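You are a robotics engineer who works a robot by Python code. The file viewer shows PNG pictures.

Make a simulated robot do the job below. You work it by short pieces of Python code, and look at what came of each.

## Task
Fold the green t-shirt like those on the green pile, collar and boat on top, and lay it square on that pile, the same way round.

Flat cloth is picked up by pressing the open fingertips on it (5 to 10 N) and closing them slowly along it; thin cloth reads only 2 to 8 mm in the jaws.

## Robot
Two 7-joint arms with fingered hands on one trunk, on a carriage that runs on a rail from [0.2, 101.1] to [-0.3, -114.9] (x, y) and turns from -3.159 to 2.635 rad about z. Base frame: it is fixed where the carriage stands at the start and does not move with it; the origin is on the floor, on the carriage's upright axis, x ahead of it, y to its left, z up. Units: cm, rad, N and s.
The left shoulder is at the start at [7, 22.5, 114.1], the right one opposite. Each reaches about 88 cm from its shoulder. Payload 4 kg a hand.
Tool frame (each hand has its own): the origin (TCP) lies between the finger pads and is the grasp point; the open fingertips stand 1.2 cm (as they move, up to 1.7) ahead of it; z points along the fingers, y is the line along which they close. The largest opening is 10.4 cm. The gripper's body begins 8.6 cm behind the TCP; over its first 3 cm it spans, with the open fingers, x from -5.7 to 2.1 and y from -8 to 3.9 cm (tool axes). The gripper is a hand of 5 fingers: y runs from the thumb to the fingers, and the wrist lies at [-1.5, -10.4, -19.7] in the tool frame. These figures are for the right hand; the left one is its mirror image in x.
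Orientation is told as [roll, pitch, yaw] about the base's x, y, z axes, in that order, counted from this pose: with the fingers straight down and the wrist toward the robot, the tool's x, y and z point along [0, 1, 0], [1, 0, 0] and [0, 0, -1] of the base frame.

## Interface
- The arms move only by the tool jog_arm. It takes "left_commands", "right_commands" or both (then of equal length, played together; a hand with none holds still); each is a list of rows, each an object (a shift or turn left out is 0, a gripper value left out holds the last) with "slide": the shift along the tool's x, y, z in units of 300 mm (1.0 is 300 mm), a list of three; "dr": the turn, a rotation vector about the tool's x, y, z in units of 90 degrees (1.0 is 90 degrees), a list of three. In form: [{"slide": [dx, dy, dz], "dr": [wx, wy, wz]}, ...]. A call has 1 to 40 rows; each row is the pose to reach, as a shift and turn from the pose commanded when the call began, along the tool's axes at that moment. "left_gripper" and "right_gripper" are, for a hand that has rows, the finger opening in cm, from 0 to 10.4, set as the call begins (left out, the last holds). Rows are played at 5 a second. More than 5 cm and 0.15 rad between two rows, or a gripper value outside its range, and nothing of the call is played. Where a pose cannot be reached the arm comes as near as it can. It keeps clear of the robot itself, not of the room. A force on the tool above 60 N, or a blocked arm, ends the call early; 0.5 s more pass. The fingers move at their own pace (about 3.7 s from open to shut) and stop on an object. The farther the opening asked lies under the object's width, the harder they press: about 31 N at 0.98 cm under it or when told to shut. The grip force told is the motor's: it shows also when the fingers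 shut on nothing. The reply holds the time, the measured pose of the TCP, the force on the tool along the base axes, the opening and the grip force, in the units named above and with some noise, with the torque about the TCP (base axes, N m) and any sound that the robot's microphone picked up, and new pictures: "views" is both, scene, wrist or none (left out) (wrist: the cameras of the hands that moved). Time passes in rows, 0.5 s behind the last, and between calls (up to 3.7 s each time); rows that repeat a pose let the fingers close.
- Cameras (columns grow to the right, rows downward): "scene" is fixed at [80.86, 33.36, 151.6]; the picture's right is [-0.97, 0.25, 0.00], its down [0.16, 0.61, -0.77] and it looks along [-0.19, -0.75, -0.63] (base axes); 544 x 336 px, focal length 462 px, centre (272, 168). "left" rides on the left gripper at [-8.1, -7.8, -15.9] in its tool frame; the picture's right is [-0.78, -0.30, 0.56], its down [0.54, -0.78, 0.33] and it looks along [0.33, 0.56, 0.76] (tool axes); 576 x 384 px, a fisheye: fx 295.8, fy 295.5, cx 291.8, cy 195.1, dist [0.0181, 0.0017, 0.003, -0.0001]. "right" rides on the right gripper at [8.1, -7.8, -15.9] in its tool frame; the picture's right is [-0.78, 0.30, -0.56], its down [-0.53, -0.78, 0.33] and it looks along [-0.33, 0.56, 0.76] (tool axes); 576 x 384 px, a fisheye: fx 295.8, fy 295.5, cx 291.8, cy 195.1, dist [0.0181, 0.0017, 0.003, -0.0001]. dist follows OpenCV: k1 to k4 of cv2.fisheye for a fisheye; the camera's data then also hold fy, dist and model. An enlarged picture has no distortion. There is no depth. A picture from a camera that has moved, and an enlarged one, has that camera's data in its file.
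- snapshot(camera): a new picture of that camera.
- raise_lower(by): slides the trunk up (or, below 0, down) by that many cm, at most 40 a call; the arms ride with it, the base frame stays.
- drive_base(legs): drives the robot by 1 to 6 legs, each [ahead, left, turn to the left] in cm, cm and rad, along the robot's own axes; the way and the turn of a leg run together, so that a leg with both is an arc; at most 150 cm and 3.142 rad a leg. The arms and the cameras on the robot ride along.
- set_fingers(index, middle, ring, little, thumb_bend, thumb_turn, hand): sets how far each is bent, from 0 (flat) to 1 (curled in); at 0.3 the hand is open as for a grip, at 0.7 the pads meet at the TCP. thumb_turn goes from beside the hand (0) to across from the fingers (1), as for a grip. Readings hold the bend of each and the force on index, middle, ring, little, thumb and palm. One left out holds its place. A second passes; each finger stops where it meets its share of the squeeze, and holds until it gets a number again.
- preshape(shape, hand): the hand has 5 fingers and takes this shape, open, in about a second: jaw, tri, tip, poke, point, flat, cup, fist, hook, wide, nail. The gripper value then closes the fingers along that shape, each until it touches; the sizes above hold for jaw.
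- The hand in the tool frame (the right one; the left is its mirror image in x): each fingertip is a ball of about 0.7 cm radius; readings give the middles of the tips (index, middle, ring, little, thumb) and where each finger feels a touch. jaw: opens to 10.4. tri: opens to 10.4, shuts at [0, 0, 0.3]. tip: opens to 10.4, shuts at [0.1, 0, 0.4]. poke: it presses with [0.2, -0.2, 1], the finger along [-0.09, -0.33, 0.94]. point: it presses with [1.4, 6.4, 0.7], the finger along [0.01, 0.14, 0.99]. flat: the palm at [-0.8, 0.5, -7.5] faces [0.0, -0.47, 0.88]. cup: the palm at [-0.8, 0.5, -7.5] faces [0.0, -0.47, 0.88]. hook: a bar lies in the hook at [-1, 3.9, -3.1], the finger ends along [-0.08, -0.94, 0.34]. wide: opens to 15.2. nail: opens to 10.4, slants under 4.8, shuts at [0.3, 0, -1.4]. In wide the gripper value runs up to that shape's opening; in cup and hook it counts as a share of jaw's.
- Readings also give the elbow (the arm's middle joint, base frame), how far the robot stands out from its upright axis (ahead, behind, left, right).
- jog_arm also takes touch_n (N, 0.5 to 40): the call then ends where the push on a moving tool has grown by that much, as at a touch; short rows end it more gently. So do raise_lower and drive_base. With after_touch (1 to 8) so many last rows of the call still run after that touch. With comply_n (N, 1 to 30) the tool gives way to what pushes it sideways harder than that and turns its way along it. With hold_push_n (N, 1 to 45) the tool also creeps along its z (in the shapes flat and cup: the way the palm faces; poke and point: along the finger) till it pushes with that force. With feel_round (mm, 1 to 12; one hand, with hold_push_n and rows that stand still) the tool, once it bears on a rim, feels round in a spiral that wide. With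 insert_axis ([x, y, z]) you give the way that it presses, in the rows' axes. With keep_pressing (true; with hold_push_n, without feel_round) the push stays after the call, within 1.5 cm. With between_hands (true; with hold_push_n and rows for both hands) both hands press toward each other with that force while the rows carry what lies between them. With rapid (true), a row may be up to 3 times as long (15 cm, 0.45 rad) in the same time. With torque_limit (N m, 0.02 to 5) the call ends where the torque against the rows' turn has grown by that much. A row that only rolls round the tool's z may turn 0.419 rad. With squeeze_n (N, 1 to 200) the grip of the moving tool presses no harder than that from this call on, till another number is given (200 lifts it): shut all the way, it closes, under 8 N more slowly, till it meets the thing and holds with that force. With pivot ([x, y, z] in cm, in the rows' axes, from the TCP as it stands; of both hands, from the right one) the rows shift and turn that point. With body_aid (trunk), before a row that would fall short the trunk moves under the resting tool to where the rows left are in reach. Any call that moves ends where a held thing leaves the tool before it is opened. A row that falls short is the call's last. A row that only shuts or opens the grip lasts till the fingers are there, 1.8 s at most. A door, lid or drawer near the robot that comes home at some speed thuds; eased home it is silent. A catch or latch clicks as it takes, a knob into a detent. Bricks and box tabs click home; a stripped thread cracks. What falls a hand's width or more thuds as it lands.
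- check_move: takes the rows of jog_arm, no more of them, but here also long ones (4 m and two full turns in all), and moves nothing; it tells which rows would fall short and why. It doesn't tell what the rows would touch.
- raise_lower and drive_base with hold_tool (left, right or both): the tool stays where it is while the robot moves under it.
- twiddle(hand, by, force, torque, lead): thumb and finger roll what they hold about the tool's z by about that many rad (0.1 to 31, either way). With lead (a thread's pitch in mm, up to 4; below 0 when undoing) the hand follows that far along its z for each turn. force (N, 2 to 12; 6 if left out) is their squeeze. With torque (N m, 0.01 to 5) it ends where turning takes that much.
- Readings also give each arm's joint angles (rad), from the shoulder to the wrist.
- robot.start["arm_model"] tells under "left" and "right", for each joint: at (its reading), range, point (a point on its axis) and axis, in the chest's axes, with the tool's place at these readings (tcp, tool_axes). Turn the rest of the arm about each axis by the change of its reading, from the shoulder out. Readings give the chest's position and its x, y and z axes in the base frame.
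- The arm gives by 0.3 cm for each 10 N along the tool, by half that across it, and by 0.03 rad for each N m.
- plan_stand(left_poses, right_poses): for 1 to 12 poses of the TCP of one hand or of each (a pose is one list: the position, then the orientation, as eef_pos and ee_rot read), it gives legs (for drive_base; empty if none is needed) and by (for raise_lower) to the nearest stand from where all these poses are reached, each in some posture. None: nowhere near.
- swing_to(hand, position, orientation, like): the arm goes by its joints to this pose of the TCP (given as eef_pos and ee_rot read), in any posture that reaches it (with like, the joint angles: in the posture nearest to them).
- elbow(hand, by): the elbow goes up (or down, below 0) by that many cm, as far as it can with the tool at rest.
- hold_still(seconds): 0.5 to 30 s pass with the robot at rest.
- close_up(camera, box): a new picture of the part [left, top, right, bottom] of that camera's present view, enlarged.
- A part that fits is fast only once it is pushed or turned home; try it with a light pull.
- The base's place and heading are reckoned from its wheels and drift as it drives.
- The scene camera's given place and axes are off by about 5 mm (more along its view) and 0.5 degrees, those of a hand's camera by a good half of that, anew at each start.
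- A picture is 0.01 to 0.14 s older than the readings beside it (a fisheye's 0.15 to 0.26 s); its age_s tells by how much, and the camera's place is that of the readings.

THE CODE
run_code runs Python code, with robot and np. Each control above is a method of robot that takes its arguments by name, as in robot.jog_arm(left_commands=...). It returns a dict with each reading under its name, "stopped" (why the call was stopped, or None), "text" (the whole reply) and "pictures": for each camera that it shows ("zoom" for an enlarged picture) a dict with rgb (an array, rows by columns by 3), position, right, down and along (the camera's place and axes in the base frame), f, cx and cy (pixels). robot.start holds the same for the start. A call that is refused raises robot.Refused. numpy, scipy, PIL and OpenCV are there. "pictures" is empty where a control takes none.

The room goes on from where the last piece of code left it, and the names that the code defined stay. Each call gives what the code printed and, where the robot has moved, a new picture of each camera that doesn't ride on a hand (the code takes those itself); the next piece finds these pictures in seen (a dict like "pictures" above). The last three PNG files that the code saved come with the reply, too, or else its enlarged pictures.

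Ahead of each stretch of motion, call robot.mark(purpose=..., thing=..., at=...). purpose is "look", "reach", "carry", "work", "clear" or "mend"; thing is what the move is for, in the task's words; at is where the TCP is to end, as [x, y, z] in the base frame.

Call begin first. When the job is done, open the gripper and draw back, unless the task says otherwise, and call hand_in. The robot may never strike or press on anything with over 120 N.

Request:
begin()

```text
The code runs in /workdir/runs/start0.
clock: 0.0
left_eef_pos: [54.35, 8.23, 105.89]
left_ee_rot: [0.0, -0.002, 0.004]
left_contact_force: [0.0, 0.0, 0.0]
left_wrist_torque: [0.0, 0.0, 0.0]
left_grip_width: 10.36
left_grasp_force: 0.0
left_shape: jaw
left_bend: [0.3, 0.3, 0.3, 0.3, 0.3, 0.97]
left_finger forces: [0.1, 0.0, 0.1, 0.0, 0.0, 0.0]
left_fingertips: [[-0.61, 5.76, 0.34], [1.09, 5.87, 0.41], [2.9, 5.96, 0.02], [4.37, 5.68, -1.9], [0.05, -5.85, 0.21]]
left_joint angles: [1.895, 0.609, -1.597, 1.937, 1.246, -1.473, 1.351]
left_elbow: [34.5, 40.3, 123.3]
right_eef_pos: [46.86, -41.17, 106.32]
right_ee_rot: [0.0, 0.0, 0.003]
right_contact_force: [0.0, 0.0, 0.0]
right_wrist_torque: [0.0, 0.0, 0.0]
right_grip_width: 10.36
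right_grasp_force: 0.0
right_shape: jaw
right_bend: [0.3, 0.3, 0.3, 0.3, 0.3, 0.97]
right_finger forces: [0.1, 0.0, 0.1, 0.1, 0.0, 0.1]
right_fingertips: [[0.63, 5.77, 0.3], [-1.15, 5.88, 0.48], [-2.84, 5.93, 0.04], [-4.34, 5.77, -1.9], [-0.03, -5.92, 0.12]]
right_joint angles: [0.565, 1.239, 0.04, 2.053, 1.258, -1.682, 0.442]
right_elbow: [14.6, -54.7, 105.9]
trunk travel left (down, up): [-63.6, 30.4]
robot x, y, heading: [0.08, 0.06, -0.001]
stands out: [62.0, 23.0, 123.0, 137.0]
chest position: [0.0, -0.0, 114.08]
chest axes: [[1.0, 0.0, 0.0], [0.0, 1.0, 0.0], [0.0, 0.0, 1.0]]
at 0 s; pictures: scene
```

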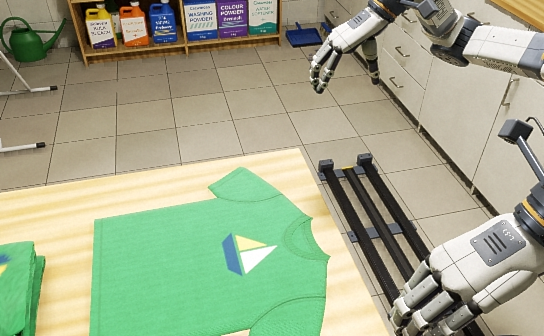

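```python
import numpy as np, cv2, json
from PIL import Image
print(robot.start.keys())
for k,v in robot.start.items():
    if k not in('pictures','text'): print(k, v)
print({k:{kk:vv for kk,vv in v.items() if kk!='rgb'} for k,v in robot.start['pictures'].items()})
P={}
for c in ['scene','left','right']:
    r=robot.snapshot(camera=c)
    p=r['pictures'][c]; P[c]=p
    print(c,{k:v for k,v in p.items() if k!='rgb'})
    im=Image.fromarray(np.asarray(p['rgb']).astype('uint8'))
    im.resize((im.width*2,im.height*2),Image.LANCZOS).save(f'{c}0.png')
```

```text
dict_keys(['stopped', 'text', 'clock', 'left_eef_pos', 'left_ee_rot', 'left_contact_force', 'left_wrist_torque', 'left_grip_width', 'left_grasp_force', 'left_shape', 'left_bend', 'left_finger forces', 'left_fingertips', 'left_joint angles', 'left_elbow', 'right_eef_pos', 'right_ee_rot', 'right_contact_force', 'right_wrist_torque', 'right_grip_width', 'right_grasp_force', 'right_shape', 'right_bend', 'right_finger forces', 'right_fingertips', 'right_joint angles', 'right_elbow', 'trunk travel left (down, up)', 'robot x, y, heading', 'stands out', 'chest position', 'chest axes', 'pictures', 'arm_model'])
stopped None
clock 0.0
left_eef_pos [54.35, 8.23, 105.89]
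left_ee_rot [0.0, -0.002, 0.004]
left_contact_force [0.0, 0.0, 0.0]
left_wrist_torque [0.0, 0.0, 0.0]
left_grip_width 10.36
left_grasp_force 0.0
left_shape jaw
left_bend [0.3, 0.3, 0.3, 0.3, 0.3, 0.97]
left_finger forces [0.1, 0.0, 0.1, 0.0, 0.0, 0.0]
left_fingertips [[-0.61, 5.76, 0.34], [1.09, 5.87, 0.41], [2.9, 5.96, 0.02], [4.37, 5.68, -1.9], [0.05, -5.85, 0.21]]
left_joint angles [1.895, 0.609, -1.597, 1.937, 1.246, -1.473, 1.351]
left_elbow [34.5, 40.3, 123.3]
right_eef_pos [46.86, -41.17, 106.32]
right_ee_rot [0.0, 0.0, 0.003]
right_contact_force [0.0, 0.0, 0.0]
right_wrist_torque [0.0, 0.0, 0.0]
right_grip_width 10.36
right_grasp_force 0.0
right_shape jaw
right_bend [0.3, 0.3, 0.3, 0.3, 0.3, 0.97]
right_finger forces [0.1, 0.0, 0.1, 0.1, 0.0, 0.1]
right_fingertips [[0.63, 5.77, 0.3], [-1.15, 5.88, 0.48], [-2.84, 5.93, 0.04], [-4.34, 5.77, -1.9], [-0.03, -5.92, 0.12]]
right_joint angles [0.565, 1.239, 0.04, 2.053, 1.258, -1.682, 0.442]
right_elbow [14.6, -54.7, 105.9]
trunk travel left (down, up) [-63.6, 30.4]
robot x, y, heading [0.08, 0.06, -0.001]
stands out [62.0, 23.0, 123.0, 137.0]
chest position [0.0, -0.0, 114.08]
chest axes [[1.0, 0.0, 0.0], [0.0, 1.0, 0.0], [0.0, 0.0, 1.0]]
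arm_model {'left': {'at': [1.89543, 0.60842, -1.5968, 1.93819, 1.24669, -1.47376, 1.35176], 'range': [[-1.15192, 2.96706], [-0.40143, 2.56563], [-2.56563, 2.56563], [0.03491, 2.51327], [-2.86234, 2.86234], [-2.00713, 2.00713], [-3.00197, 3.00197]], 'point': [[7.0, 15.5, 0.0], [7.0, 22.5, 0.0], [14.93, 28.33, 2.67], [34.54, 40.29, 9.22], [38.78, 30.83, 10.36], [43.87, 9.7, 11.52], [47.18, 9.71, 7.13]], 'axis': [[0.0, -1.0, 0.0], [-0.319, 0.0, 0.9478], [-0.7777, -0.5716, -0.2618], [0.3048, 0.0213, -0.9522], [-0.2338, 0.9708, -0.0531], [-0.7781, -0.2196, -0.5885], [-0.6029, -0.0017, 0.7978]], 'slides': [False, False, False, False, False, False, False], 'tcp': [54.34, 8.23, -8.19], 'tool_axes': [[-0.0028, 1.0, 0.0], [1.0, 0.0028, 0.0014], [0.0014, 0.0, -1.0]]}, 'right': {'at': [0.56549, 1.23901, 0.03944, 2.05163, 1.25891, -1.6825, 0.44087], 'range': [[-1.15192, 2.96706], [-0.40143, 2.56563], [-2.56563, 2.56563], [0.03491, 2.51327], [-2.86234, 2.86234], [-2.00713, 2.00713], [-3.00197, 3.00197]], 'point': [[7.0, -15.5, 0.0], [7.0, -22.5, 0.0], [8.78, -32.14, -2.81], [14.58, -54.67, -8.22], [22.3, -52.0, -1.73], [36.44, -42.73, 11.97], [39.74, -42.71, 7.58]], 'axis': [[0.0, -1.0, 0.0], [-0.8443, 0.0, -0.5358], [0.1745, -0.9455, -0.275], [-0.5395, -0.3255, 0.7766], [0.6496, 0.426, 0.6298], [0.3444, -0.9033, 0.2558], [0.6012, 0.0029, -0.7991]], 'slides': [False, False, False, False, False, False, False], 'tcp': [46.86, -41.18, -7.76], 'tool_axes': [[-0.0037, 1.0, 0.0008], [1.0, 0.0037, -0.0008], [-0.0008, 0.0008, -1.0]]}}
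{'scene': {'position': array([ 80.86,  33.36, 151.6 ]), 'right': array([-0.9694,  0.2457,  0.    ]), 'down': array([ 0.1559,  0.615 , -0.773 ]), 'along': array([-0.1899, -0.7493, -0.6345]), 'f': 461.6, 'cx': 272.0, 'cy': 168.0, 'age_s': 0.123}, 'right': {'position': array([ 39.01, -33.07, 122.24]), 'right': array([ 0.3005, -0.774 ,  0.5574]), 'down': array([-0.7742, -0.5392, -0.3313]), 'along': array([ 0.557 , -0.332 , -0.7613]), 'f': 295.8, 'cx': 291.8, 'cy': 195.1, 'fy': 295.5, 'dist': array([ 0.0181,  0.0017,  0.003 , -0.0001]), 'model': 'fisheye', 'age_s': 0.199}, 'left': {'position': array([4.6480e+01, 1.2000e-01, 1.2191e+02]), 'right': array([-0.2916, -0.7785, -0.5559]), 'down': array([-0.7787,  0.5307, -0.3347]), 'along': array([ 0.5556,  0.3352, -0.7609]), 'f': 295.8, 'cx': 291.8, 'cy': 195.1, 'fy': 295.5, 'dist': array([ 0.0181,  0.0017,  0.003 , -0.0001]), 'model': 'fisheye', 'age_s': 0.226}}
scene {'position': array([ 80.86,  33.36, 151.6 ]), 'right': array([-0.9694,  0.2457,  0.    ]), 'down': array([ 0.1559,  0.615 , -0.773 ]), 'along': array([-0.1899, -0.7493, -0.6345]), 'f': 461.6, 'cx': 272.0, 'cy': 168.0, 'age_s': 0.123}
left {'position': array([4.6480e+01, 1.2000e-01, 1.2191e+02]), 'right': array([-0.2916, -0.7785, -0.5559]), 'down': array([-0.7787,  0.5307, -0.3347]), 'along': array([ 0.5556,  0.3352, -0.7609]), 'f': 295.8, 'cx': 291.8, 'cy': 195.1, 'fy': 295.5, 'dist': array([ 0.0181,  0.0017,  0.003 , -0.0001]), 'model': 'fisheye', 'age_s': 0.226}
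right {'position': array([ 39.01, -33.07, 122.24]), 'right': array([ 0.3005, -0.774 ,  0.5574]), 'down': array([-0.7742, -0.5392, -0.3313]), 'along': array([ 0.557 , -0.332 , -0.7613]), 'f': 295.8, 'cx': 291.8, 'cy': 195.1, 'fy': 295.5, 'dist': array([ 0.0181,  0.0017,  0.003 , -0.0001]), 'model': 'fisheye', 'age_s': 0.199}
at 0 s; pictures: scene0.png, left0.png, right0.png
```

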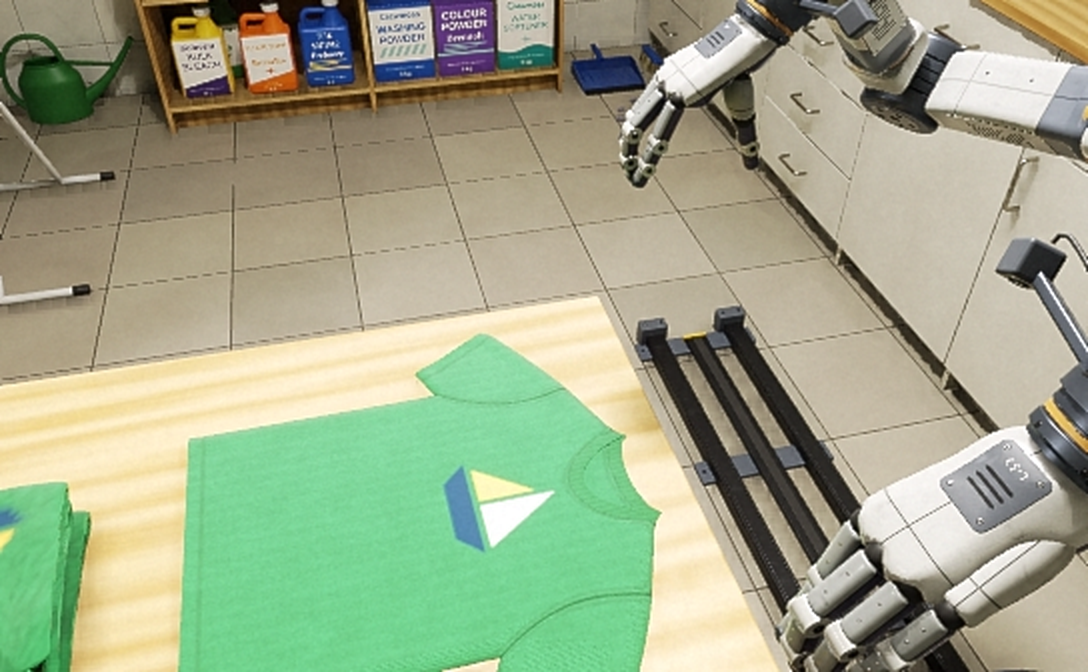

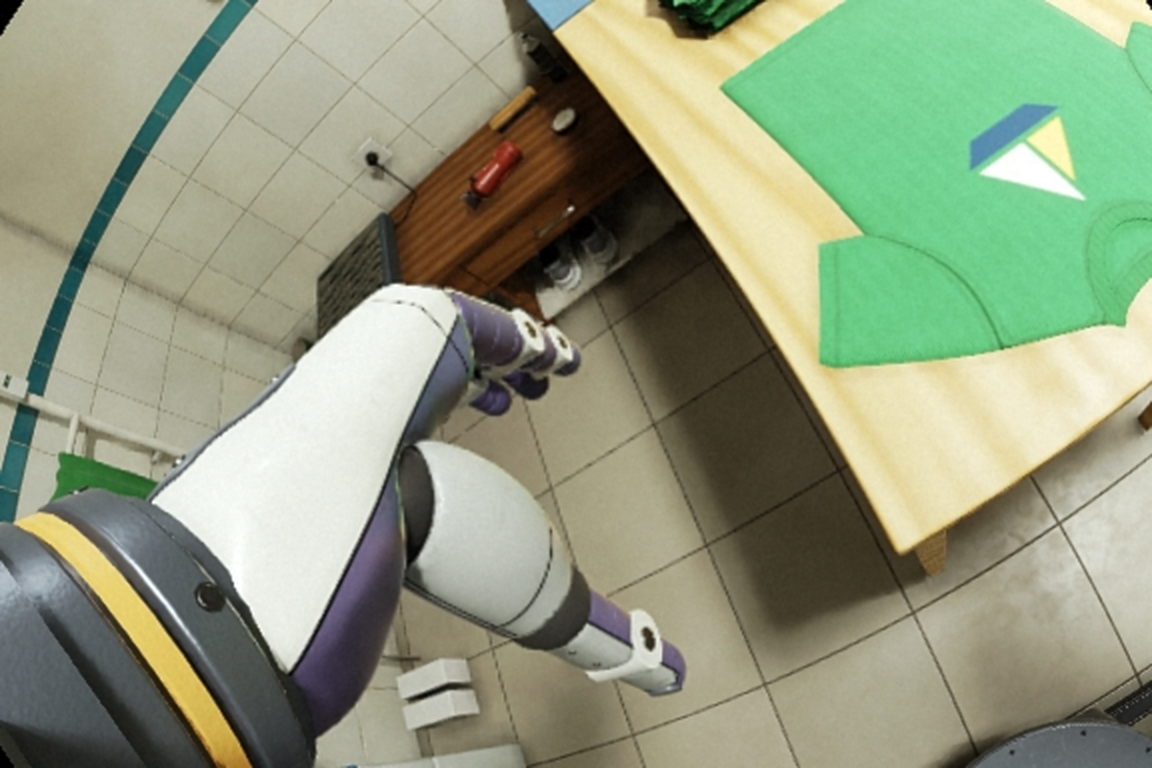

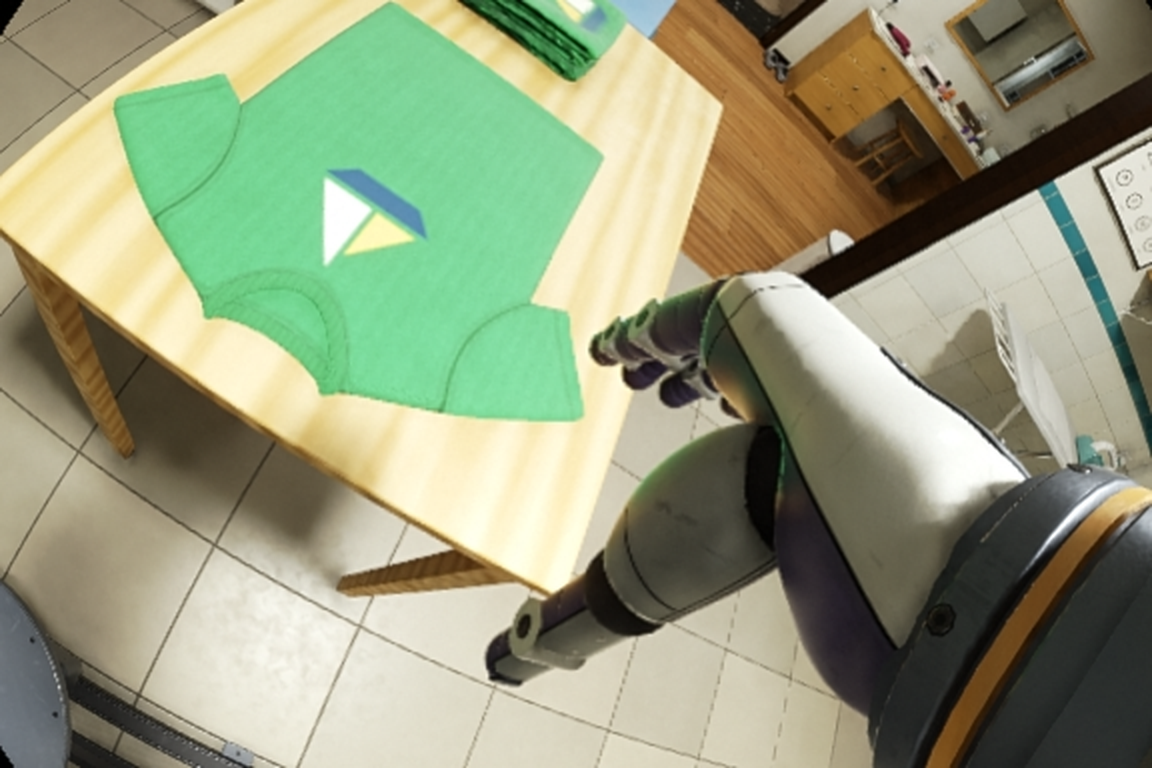

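```python
def ray(p,u,v):
    x=(u-p['cx'])/p['f']; y=(v-p['cy'])/p.get('fy',p['f'])
    if p.get('model')=='fisheye':
        td=np.hypot(x,y); k=p['dist']; t=td
        for _ in range(20):
            t=td/(1+k[0]*t**2+k[1]*t**4+k[2]*t**6+k[3]*t**8)
        d=np.array([np.sin(t)*x/max(td,1e-9),np.sin(t)*y/max(td,1e-9),np.cos(t)])
    else: d=np.array([x,y,1.])
    w=d[0]*np.array(p['right'])+d[1]*np.array(p['down'])+d[2]*np.array(p['along'])
    return np.array(p['position'],float),w/np.linalg.norm(w)
def proj(p,X):
    X=np.asarray(X,float)-np.array(p['position'])
    x=X@np.array(p['right']);y=X@np.array(p['down']);z=X@np.array(p['along'])
    if p.get('model')=='fisheye':
        r=np.hypot(x,y); t=np.arctan2(r,z); k=p['dist']
        td=t*(1+k[0]*t**2+k[1]*t**4+k[2]*t**6+k[3]*t**8)
        s=td/np.maximum(r,1e-9)
        return np.stack([p['cx']+p['f']*x*s,p['cy']+p.get('fy',p['f'])*y*s],-1)
    z=np.where(z>1e-3,z,1e-3)
    return np.stack([p['cx']+p['f']*x/z,p['cy']+p['f']*y/z],-1)
def tri(obs):
    A=np.zeros((3,3));b=np.zeros(3);R=[]
    for p,u,v in obs:
        o,d=ray(p,u,v);M=np.eye(3)-np.outer(d,d);A+=M;b+=M@o;R.append((o,M))
    X=np.linalg.solve(A,b)
    return X.round(2),[round(float(np.linalg.norm(M@(X-o))),2) for o,M in R]
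def onz(p,u,v,z):
    o,d=ray(p,u,v);return (o+d*(z-o[2])/d[2]).round(2)
S,L,R=P['scene'],P['left'],P['right']
h=lambda p,u,v:(p,u/2-.25,v/2-.25)
print('apex',tri([h(S,553,491),h(L,1084,198),h(R,327,265)]))
print('hemR',tri([h(S,189,439),h(R,603,157)]))
print('hemL',tri([h(L,722,88),h(R,391,2)]))
print('collarL',tri([h(S,660,514),h(L,1124,325),h(R,205,317)]))
print('collarR',tri([h(S,625,436),h(R,325,394)]))
print('slvR',tri([h(S,484,334),h(R,582,419)]),tri([h(S,416,375),h(R,568,311)]))
print('slvL',tri([h(L,821,365),h(R,115,99)]),tri([h(L,820,244),h(R,224,74)]))
print('tablecorner',tri([h(S,597,296),h(R,566,600)]))
```

```text
apex (array([ 64.96, -26.2 ,  80.87]), [0.11, 0.15, 0.08])
hemR (array([100.4 , -42.45,  80.81]), [0.31, 0.31])
hemL (array([100.07,  -9.7 ,  80.58]), [0.09, 0.09])
collarL (array([ 55.44, -21.17,  80.58]), [0.12, 0.06, 0.07])
collarR (array([ 55.56, -31.95,  80.87]), [0.13, 0.13])
slvR (array([ 66.63, -52.02,  81.01]), [0.18, 0.18]) (array([ 75.71, -46.45,  81.28]), [0.09, 0.09])
slvL (array([66.27, -0.65, 80.69]), [0.1, 0.1]) (array([75.1 , -6.17, 81.2 ]), [0.05, 0.05])
tablecorner (array([ 51.12, -56.44,  80.76]), [0.08, 0.08])
at 0 s; pictures: none, as the robot has not moved
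```

```python
ZT=80.7
def ortho(p,z=ZT,xr=(40,150),yr=(-70,20),s=8,grid=10):
    # picture: up = +x, left = +y
    xs=np.arange(xr[1],xr[0],-1/s); ys=np.arange(yr[1],yr[0],-1/s)
    X,Y=np.meshgrid(xs,ys,indexing='ij')
    uv=proj(p,np.stack([X,Y,np.full_like(X,z)],-1)).astype('float32')
    im=cv2.remap(np.asarray(p['rgb']).astype('uint8'),uv[...,0],uv[...,1],cv2.INTER_CUBIC)
    if grid:
        ov=im.copy()
        for x in range(int(np.ceil(xr[0]/grid)*grid),int(xr[1])+1,grid):
            r=int(round((xr[1]-x)*s)); cv2.line(ov,(0,r),(im.shape[1],r),(255,0,0),1); cv2.putText(im,str(x),(2,r-2),0,0.45,(255,0,0),1); cv2.putText(ov,str(x),(2,r-2),0,0.45,(255,0,0),1)
        for y in range(int(np.ceil(yr[0]/grid)*grid),int(yr[1])+1,grid):
            c=int(round((yr[1]-y)*s)); cv2.line(ov,(c,0),(c,im.shape[0]),(255,0,0),1); cv2.putText(im,str(y),(c+2,12),0,0.45,(255,0,0),1); cv2.putText(ov,str(y),(c+2,12),0,0.45,(255,0,0),1)
        im=cv2.addWeighted(im,0.65,ov,0.35,0)
    return im
def save(n,im): Image.fromarray(np.asarray(im).astype('uint8')).save(n)
save('o.png',np.hstack([ortho(p,s=6) for p in (S,L,R)]))
z1=robot.close_up(camera='scene',box=[0,225,120,336])['pictures']['zoom']
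z2=robot.close_up(camera='right',box=[215,0,345,70])['pictures']['zoom']
print(z1['rgb'].shape,z2['rgb'].shape,{k:v for k,v in z2.items() if k!='rgb'})
save('z1.png',z1['rgb']);save('z2.png',z2['rgb'])
```

```text
(336, 544, 3) (576, 576, 3) {'position': array([ 39.01, -33.07, 122.24]), 'right': array([ 0.3005, -0.774 ,  0.5574]), 'down': array([-0.7742, -0.5392, -0.3313]), 'along': array([ 0.557 , -0.332 , -0.7613]), 'f': 1103.8, 'cx': 342.0, 'cy': 970.5, 'age_s': 0.199}
at 0 s; pictures: o.png, z1.png, z2.png
```

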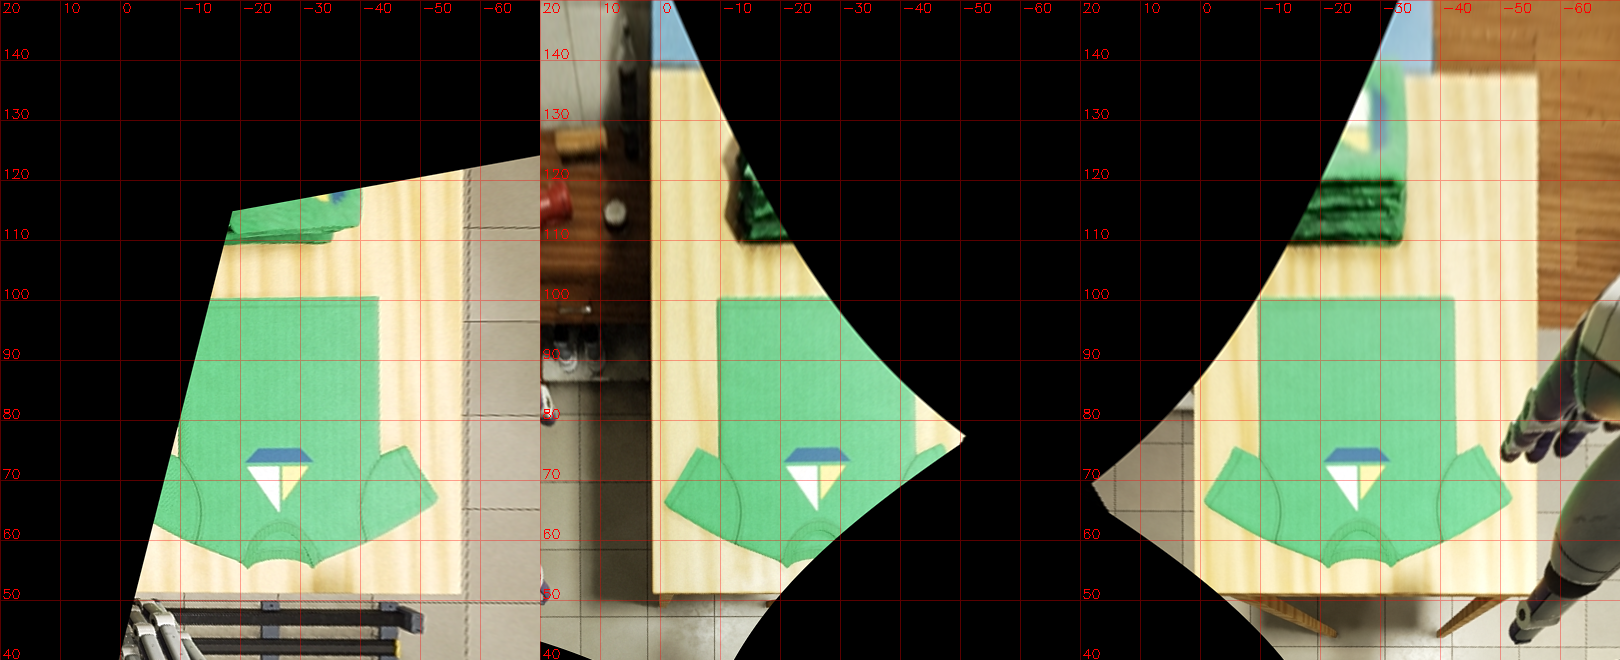

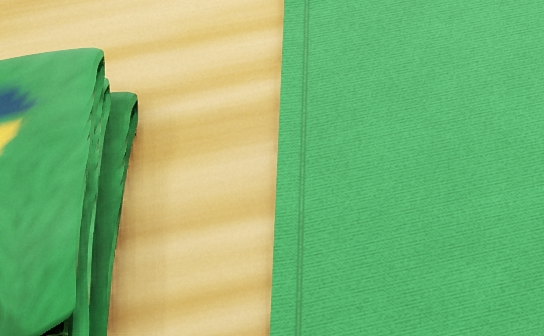

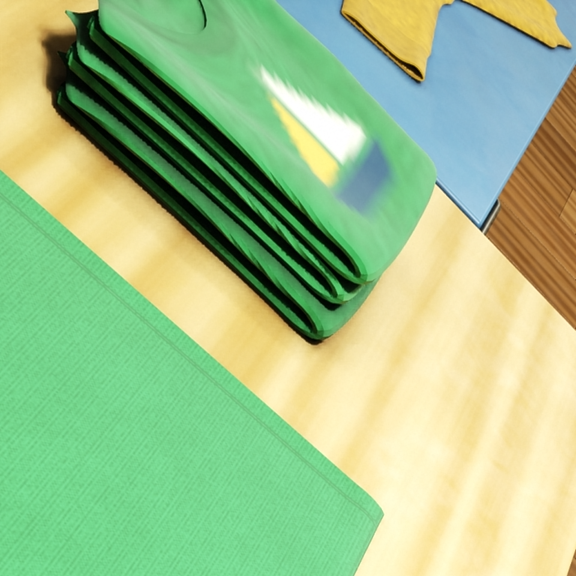

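```python
z3=robot.close_up(camera='right',box=[200,0,380,60])['pictures']['zoom']
z4=robot.close_up(camera='left',box=[260,0,460,60])['pictures']['zoom']
for z in (z3,z4): print(z['rgb'].shape,{k:v for k,v in z.items() if k!='rgb'})
save('z3.png',cv2.resize(z3['rgb'],None,fx=2,fy=2,interpolation=cv2.INTER_CUBIC));save('z4.png',cv2.resize(z4['rgb'],None,fx=2,fy=2,interpolation=cv2.INTER_CUBIC))
for x in (80,90,95,100,105,110,118):
  for pitch in (0,-0.5,-1.0):
    try:
        r=robot.plan_stand(right_poses=[[x,-25,86,0,pitch,0]])
        print(x,pitch,{k:v for k,v in r.items() if k not in('pictures',)})
    except robot.Refused as e: print(x,pitch,'ref',e)
```

```text
(576, 576, 3) {'position': array([ 39.01, -33.07, 122.24]), 'right': array([ 0.3005, -0.774 ,  0.5574]), 'down': array([-0.7742, -0.5392, -0.3313]), 'along': array([ 0.557 , -0.332 , -0.7613]), 'f': 785.2, 'cx': 294.1, 'cy': 792.9, 'age_s': 0.199}
(576, 576, 3) {'position': array([4.6480e+01, 1.2000e-01, 1.2191e+02]), 'right': array([-0.2916, -0.7785, -0.5559]), 'down': array([-0.7787,  0.5307, -0.3347]), 'along': array([ 0.5556,  0.3352, -0.7609]), 'f': 654.1, 'cx': 81.9, 'cy': 735.3, 'age_s': 0.226}
80 0 {'stopped': None, 'text': 'legs: [[-0.02, -7.72, 0.0], [0.0, 0.0, 0.524]]\nby: 0.0', 'legs': [[-0.02, -7.72, 0.0], [0.0, 0.0, 0.524]], 'by': 0.0}
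80 -0.5 {'stopped': None, 'text': 'legs: [[0.0, 0.0, 0.262]]\nby: 0.0', 'legs': [[0.0, 0.0, 0.262]], 'by': 0.0}
80 -1.0 {'stopped': None, 'text': 'legs: []\nby: -10.0', 'legs': [], 'by': -10.0}
90 0 {'stopped': None, 'text': 'legs: [[-0.03, -15.0, 0.0], [0.0, 0.0, 1.047]]\nby: -10.0', 'legs': [[-0.03, -15.0, 0.0], [0.0, 0.0, 1.047]], 'by': -10.0}
90 -0.5 {'stopped': None, 'text': 'legs: [[-0.02, -7.72, 0.0], [0.0, 0.0, 0.524]]\nby: -10.0', 'legs': [[-0.02, -7.72, 0.0], [0.0, 0.0, 0.524]], 'by': -10.0}
90 -1.0 {'stopped': None, 'text': 'legs: [[0.0, 0.0, 0.524]]\nby: -20.0', 'legs': [[0.0, 0.0, 0.524]], 'by': -20.0}
95 0 {'stopped': None, 'text': 'legs: [[-0.03, -15.0, 0.0], [0.0, 0.0, 1.047]]\nby: 0.0', 'legs': [[-0.03, -15.0, 0.0], [0.0, 0.0, 1.047]], 'by': 0.0}
95 -0.5 {'stopped': None, 'text': 'legs: [[-0.03, -15.22, 0.0], [0.0, 0.0, 1.047]]\nby: -10.0', 'legs': [[-0.03, -15.22, 0.0], [0.0, 0.0, 1.047]], 'by': -10.0}
95 -1.0 {'stopped': None, 'text': 'legs: [[-0.02, -7.72, 0.0], [0.0, 0.0, 1.047]]\nby: -20.0', 'legs': [[-0.02, -7.72, 0.0], [0.0, 0.0, 1.047]], 'by': -20.0}
100 0 {'stopped': None, 'text': 'legs: None\nby: None', 'legs': None, 'by': None}
100 -0.5 {'stopped': None, 'text': 'legs: [[-0.03, -15.0, 0.0], [0.0, 0.0, 1.047]]\nby: -10.0', 'legs': [[-0.03, -15.0, 0.0], [0.0, 0.0, 1.047]], 'by': -10.0}
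100 -1.0 {'stopped': None, 'text': 'legs: [[-0.03, -15.0, 0.0], [0.0, 0.0, 1.047]]\nby: -20.0', 'legs': [[-0.03, -15.0, 0.0], [0.0, 0.0, 1.047]], 'by': -20.0}
105 0 {'stopped': None, 'text': 'legs: None\nby: None', 'legs': None, 'by': None}
105 -0.5 {'stopped': None, 'text': 'legs: None\nby: None', 'legs': None, 'by': None}
105 -1.0 {'stopped': None, 'text': 'legs: [[-0.03, -15.0, 0.0], [0.0, 0.0, 1.047]]\nby: -20.0', 'legs': [[-0.03, -15.0, 0.0], [0.0, 0.0, 1.047]], 'by': -20.0}
110 0 {'stopped': None, 'text': 'legs: None\nby: None', 'legs': None, 'by': None}
110 -0.5 {'stopped': None, 'text': 'legs: None\nby: None', 'legs': None, 'by': None}
110 -1.0 {'stopped': None, 'text': 'legs: None\nby: None', 'legs': None, 'by': None}
118 0 {'stopped': None, 'text': 'legs: None\nby: None', 'legs': None, 'by': None}
118 -0.5 {'stopped': None, 'text': 'legs: None\nby: None', 'legs': None, 'by': None}
118 -1.0 {'stopped': None, 'text': 'legs: None\nby: None', 'legs': None, 'by': None}
at 0 s; pictures: scene, z3.png, z4.png
```

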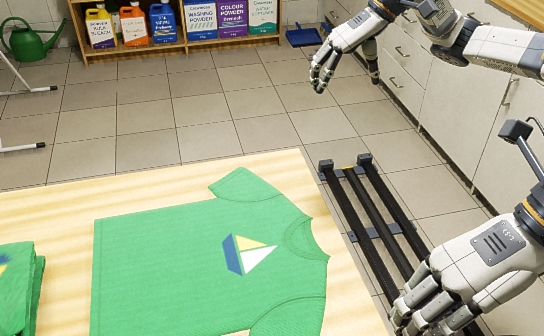

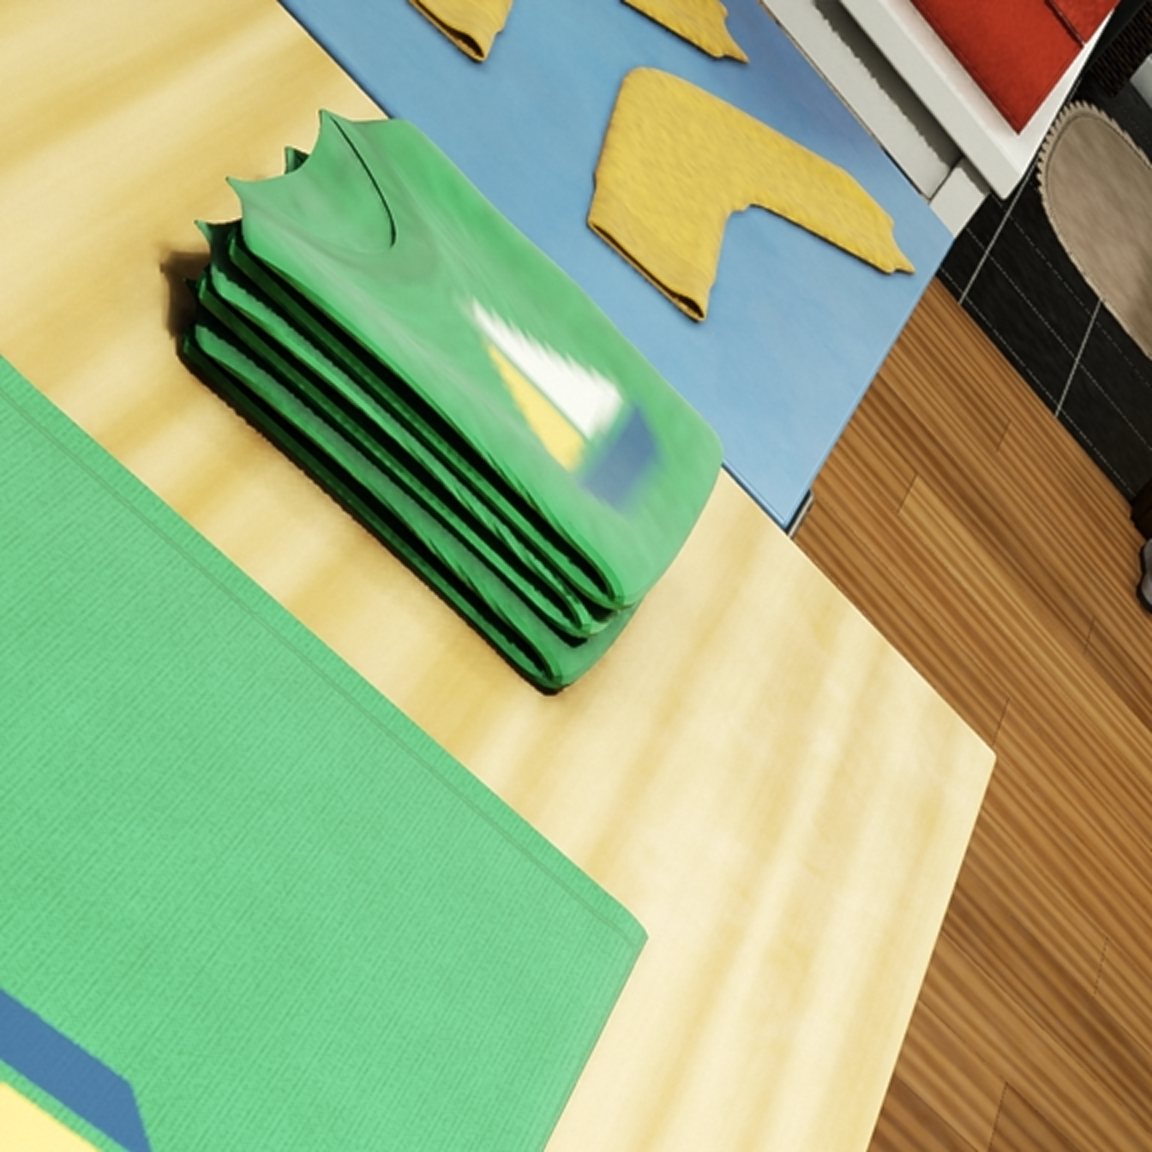

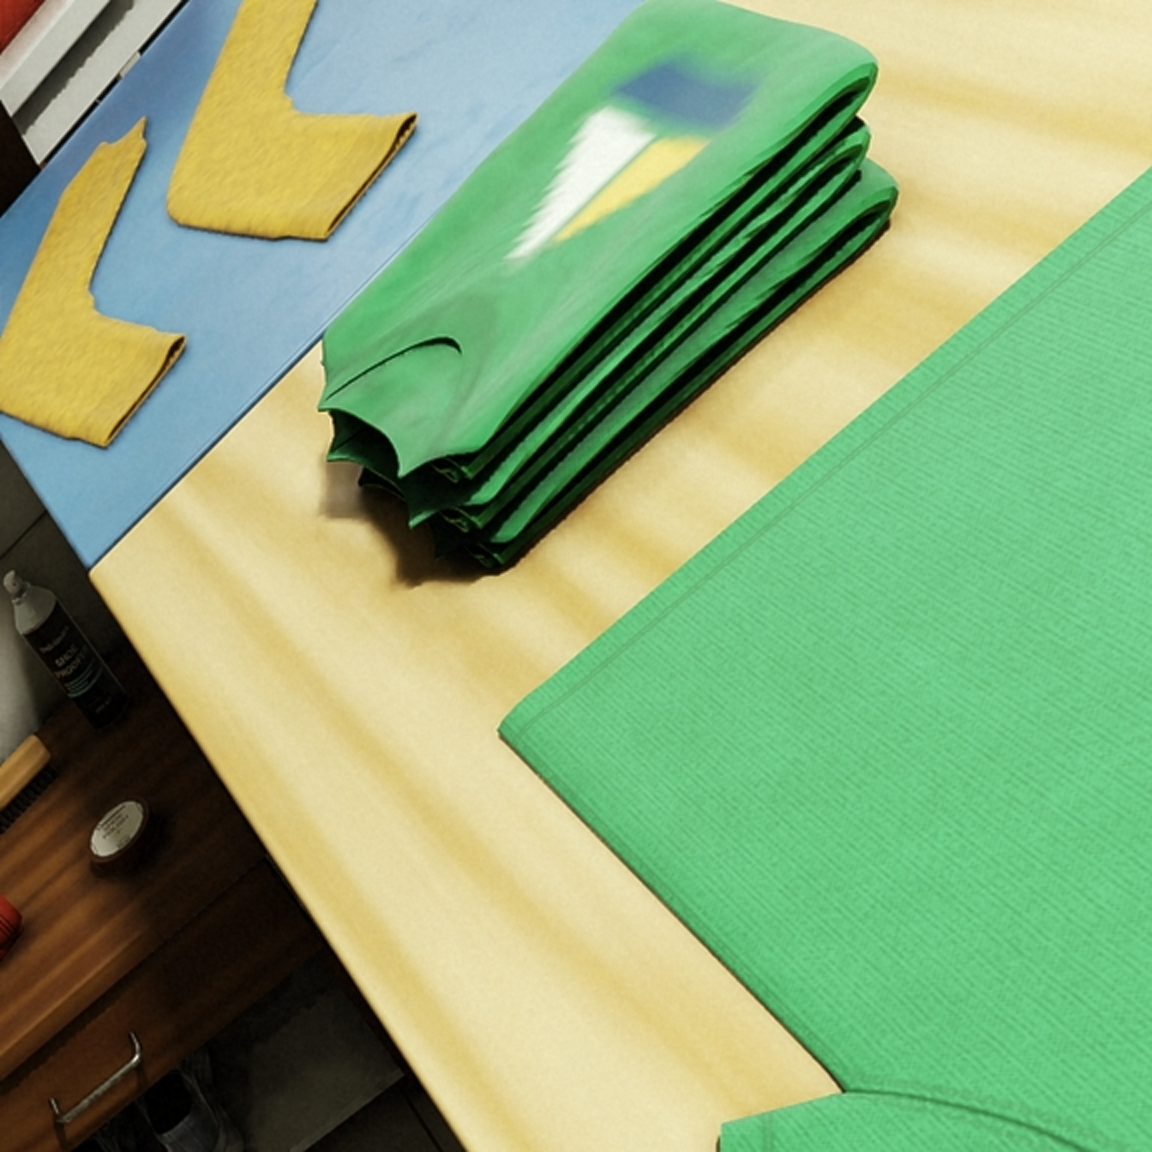

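```python
print('collar far',tri([h(z3,323,112),h(z4,319,407)]))
print('collar near',tri([h(z3,229,179),h(z4,401,477)]))
print('apex',tri([h(z3,474,303),h(z4,510,260)]))
print('neck',tri([h(z3,394,240),h(z4,458,345)]))
print('fold near top',tri([h(z3,625,600),h(z4,877,68)]))
print('fold near bottom',tri([h(z3,556,688),h(z4,893,215)]))
print('shoulder near',tri([h(z3,245,245),h(z4,475,452)]))
print('shoulder far',tri([h(z3,400,122),h(z4,323,342)]))
print('bottom near left',tri([h(z3,180,355),h(z4,502,570)]))
save('o.png',np.hstack([ortho(p,z=88,xr=(95,140),yr=(-45,0),s=14,grid=5) for p in (z3,z4)]))
a=robot.close_up(camera='left',box=[0,100,250,384])['pictures']['zoom']
b=robot.close_up(camera='right',box=[330,0,576,250])['pictures']['zoom']
c=robot.close_up(camera='left',box=[100,0,350,200])['pictures']['zoom']
print(a['rgb'].shape,b['rgb'].shape,c['rgb'].shape)
save('room.png',np.hstack([cv2.resize(q['rgb'],(576,576)) for q in (a,b,c)]))
```

```text
collar far (array([122.78, -12.34,  85.26]), [0.01, 0.01])
collar near (array([112.81, -12.54,  85.19]), [0.07, 0.07])
apex (array([118.99, -21.75,  85.81]), [0.04, 0.04])
neck (array([117.48, -18.01,  85.68]), [0.3, 0.3])
fold near top (array([110.04, -33.82,  85.62]), [0.06, 0.06])
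fold near bottom (array([109.77, -33.58,  80.53]), [0.15, 0.15])
shoulder near (array([109.08, -14.95,  85.72]), [0.02, 0.02])
shoulder far (array([126.6 , -14.48,  85.65]), [0.01, 0.01])
bottom near left (array([109.24, -14.16,  80.37]), [0.04, 0.04])
(576, 576, 3) (576, 576, 3) (576, 576, 3)
at 0 s; pictures: o.png, room.png
```

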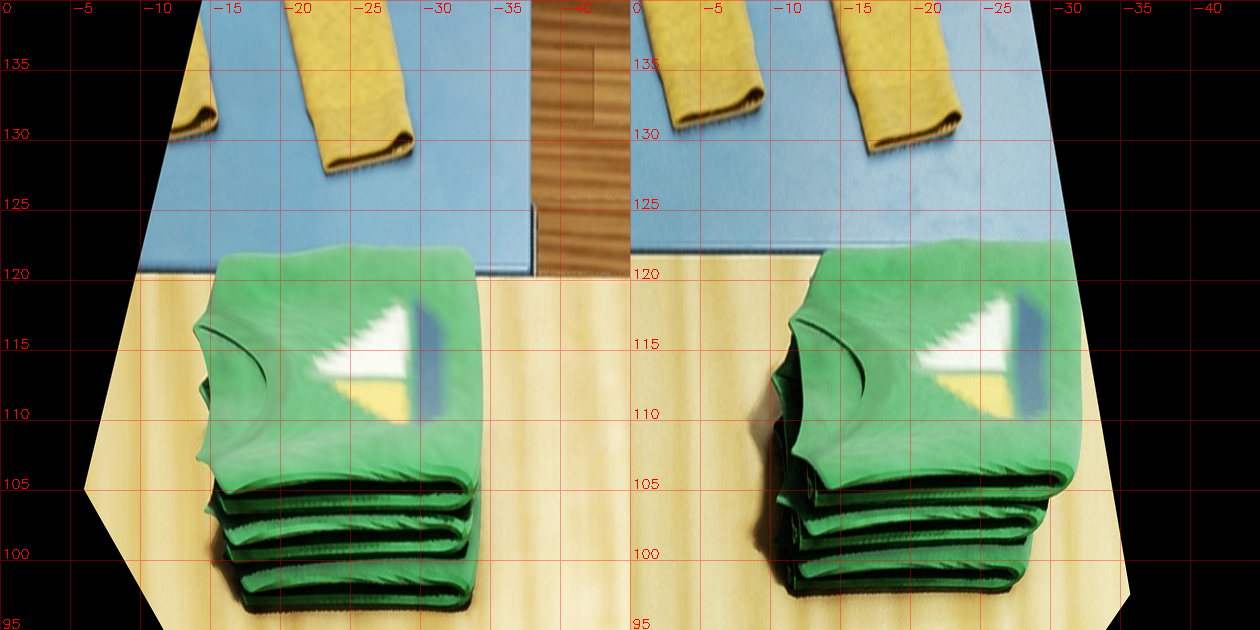

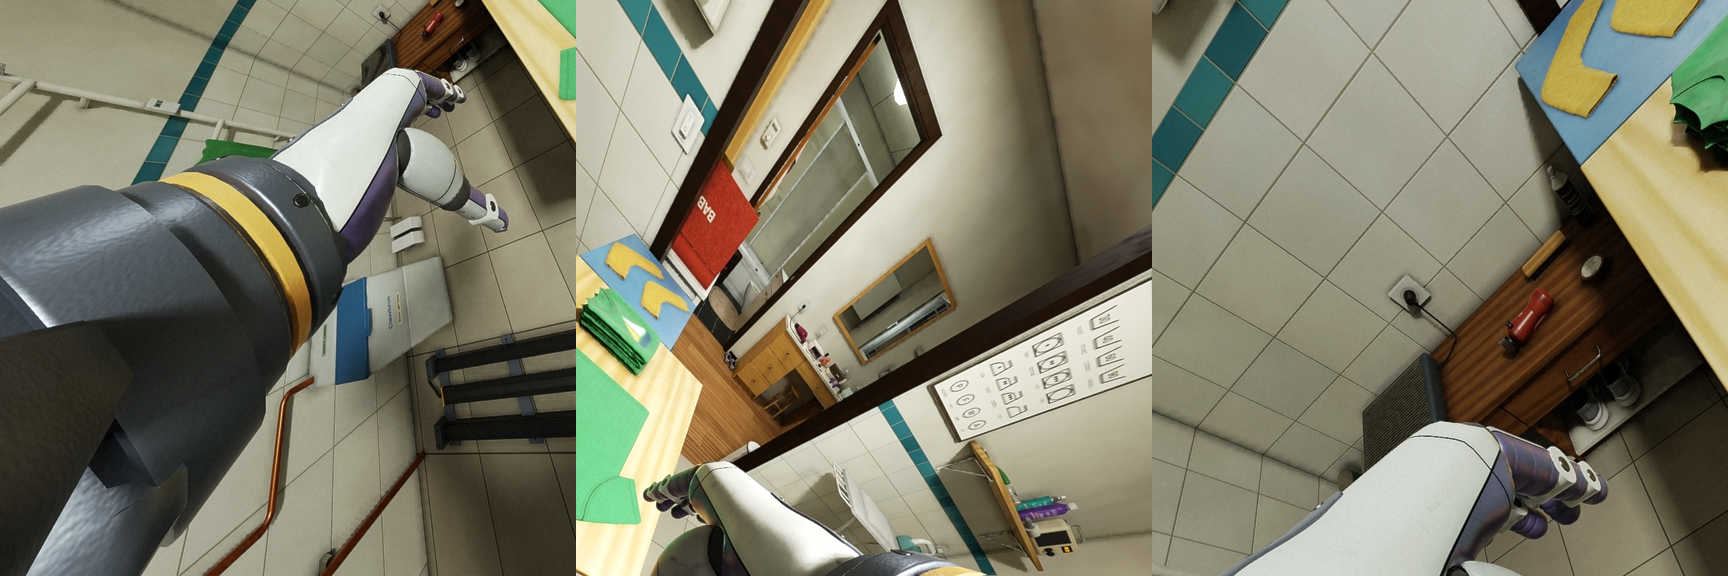

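```python
from scipy.spatial.transform import Rotation as Ro, Slerp
from scipy.optimize import least_squares
R0=np.array([[0,1,0],[1,0,0],[0,0,-1.]]).T
def rpy2R(r): return Ro.from_euler('xyz',r).as_matrix()@R0
def R2rpy(R): return Ro.from_matrix(R@R0.T).as_euler('xyz')
AM=robot.start['arm_model']
def rot(a,t):
    K=np.array([[0,-a[2],a[1]],[a[2],0,-a[0]],[-a[1],a[0],0]]);return np.eye(3)+np.sin(t)*K+(1-np.cos(t))*K@K
AX={s:[np.array(a)/np.linalg.norm(a) for a in AM[s]['axis']] for s in AM}
PT={s:np.array(AM[s]['point']) for s in AM}
TA={s:Ro.from_matrix(np.array(AM[s]['tool_axes']).T).as_matrix() for s in AM}
def fk(s,q,full=False):
    m=AM[s];Rr=np.eye(3);t=np.zeros(3);pts=[];axs=[]
    for i in range(7):
        pts.append(Rr@PT[s][i]+t);axs.append(Rr@AX[s][i])
        Ri=rot(AX[s][i],q[i]-m['at'][i]);ti=PT[s][i]-Ri@PT[s][i]
        t=Rr@ti+t;Rr=Rr@Ri
    p=Rr@np.array(m['tcp'])+t;Rt=Rr@TA[s]
    return (p,Rt,np.array(pts),np.array(axs)) if full else (p,Rt)
def Rz(a): return rot([0,0,1],a)
def ik(s,p,Rt,stand,q0,it=80):
    yb,th,zc=stand
    pc=Rz(-th)@(np.array(p,float)-[0,yb,zc]);Rc=Rz(-th)@Rt
    lo,hi=np.array(AM[s]['range']).T;q=np.array(q0,float)
    for _ in range(it):
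        a,Ra,pts,axs=fk(s,q,True)
        e=np.r_[(pc-a)/20,Ro.from_matrix(Rc@Ra.T).as_rotvec()]
        if np.linalg.norm(e)<1e-3:break
        J=np.vstack([np.cross(axs,a-pts).T/20,axs.T])
        w=np.ones(7)
        for k in range(2):
            Jw=J*w;dq=w*(Jw.T@np.linalg.solve(Jw@Jw.T+0.003*np.eye(6),e))
            bad=((q<=lo+0.03)&(dq<0))|((q>=hi-0.03)&(dq>0))
            if not bad.any():break
            w[bad]=0
        dq*=min(1,0.3/np.abs(dq).max());q=np.clip(q+dq,lo+0.02,hi-0.02)
    return q,np.linalg.norm(e[:3])*20,np.linalg.norm(e[3:])
def wristd(s,p,Rt,stand):
    yb,th,zc=stand;sg=1 if s=='left' else -1
    sh=np.array([0,yb,zc])+Rz(th)@np.array([7,22.5*sg,0])
    w=np.array(p)+Rt@np.array([1.5*sg,-10.4,-19.7]);return np.linalg.norm(w-sh)
for s in AM: print(fk(s,AM[s]['at'])[0], wristd(s,robot.start[s+'_eef_pos'],rpy2R(robot.start[s+'_ee_rot']),(0,0,114.08)))
zs=robot.close_up(camera='scene',box=[250,190,350,310])['pictures']['zoom']
zr=robot.close_up(camera='right',box=[40,80,300,230])['pictures']['zoom']
save('o.png',ortho(zr,z=80.7,xr=(46,86),yr=(-60,6),s=18,grid=5))
save('zs.png',cv2.resize(zs['rgb'],None,fx=2,fy=2,interpolation=cv2.INTER_CUBIC))
```

```text
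[54.34  8.23 -8.19] 40.71976732003458
[ 46.86 -41.18  -7.76] 37.66711197533957
at 0 s; pictures: o.png, zs.png
```

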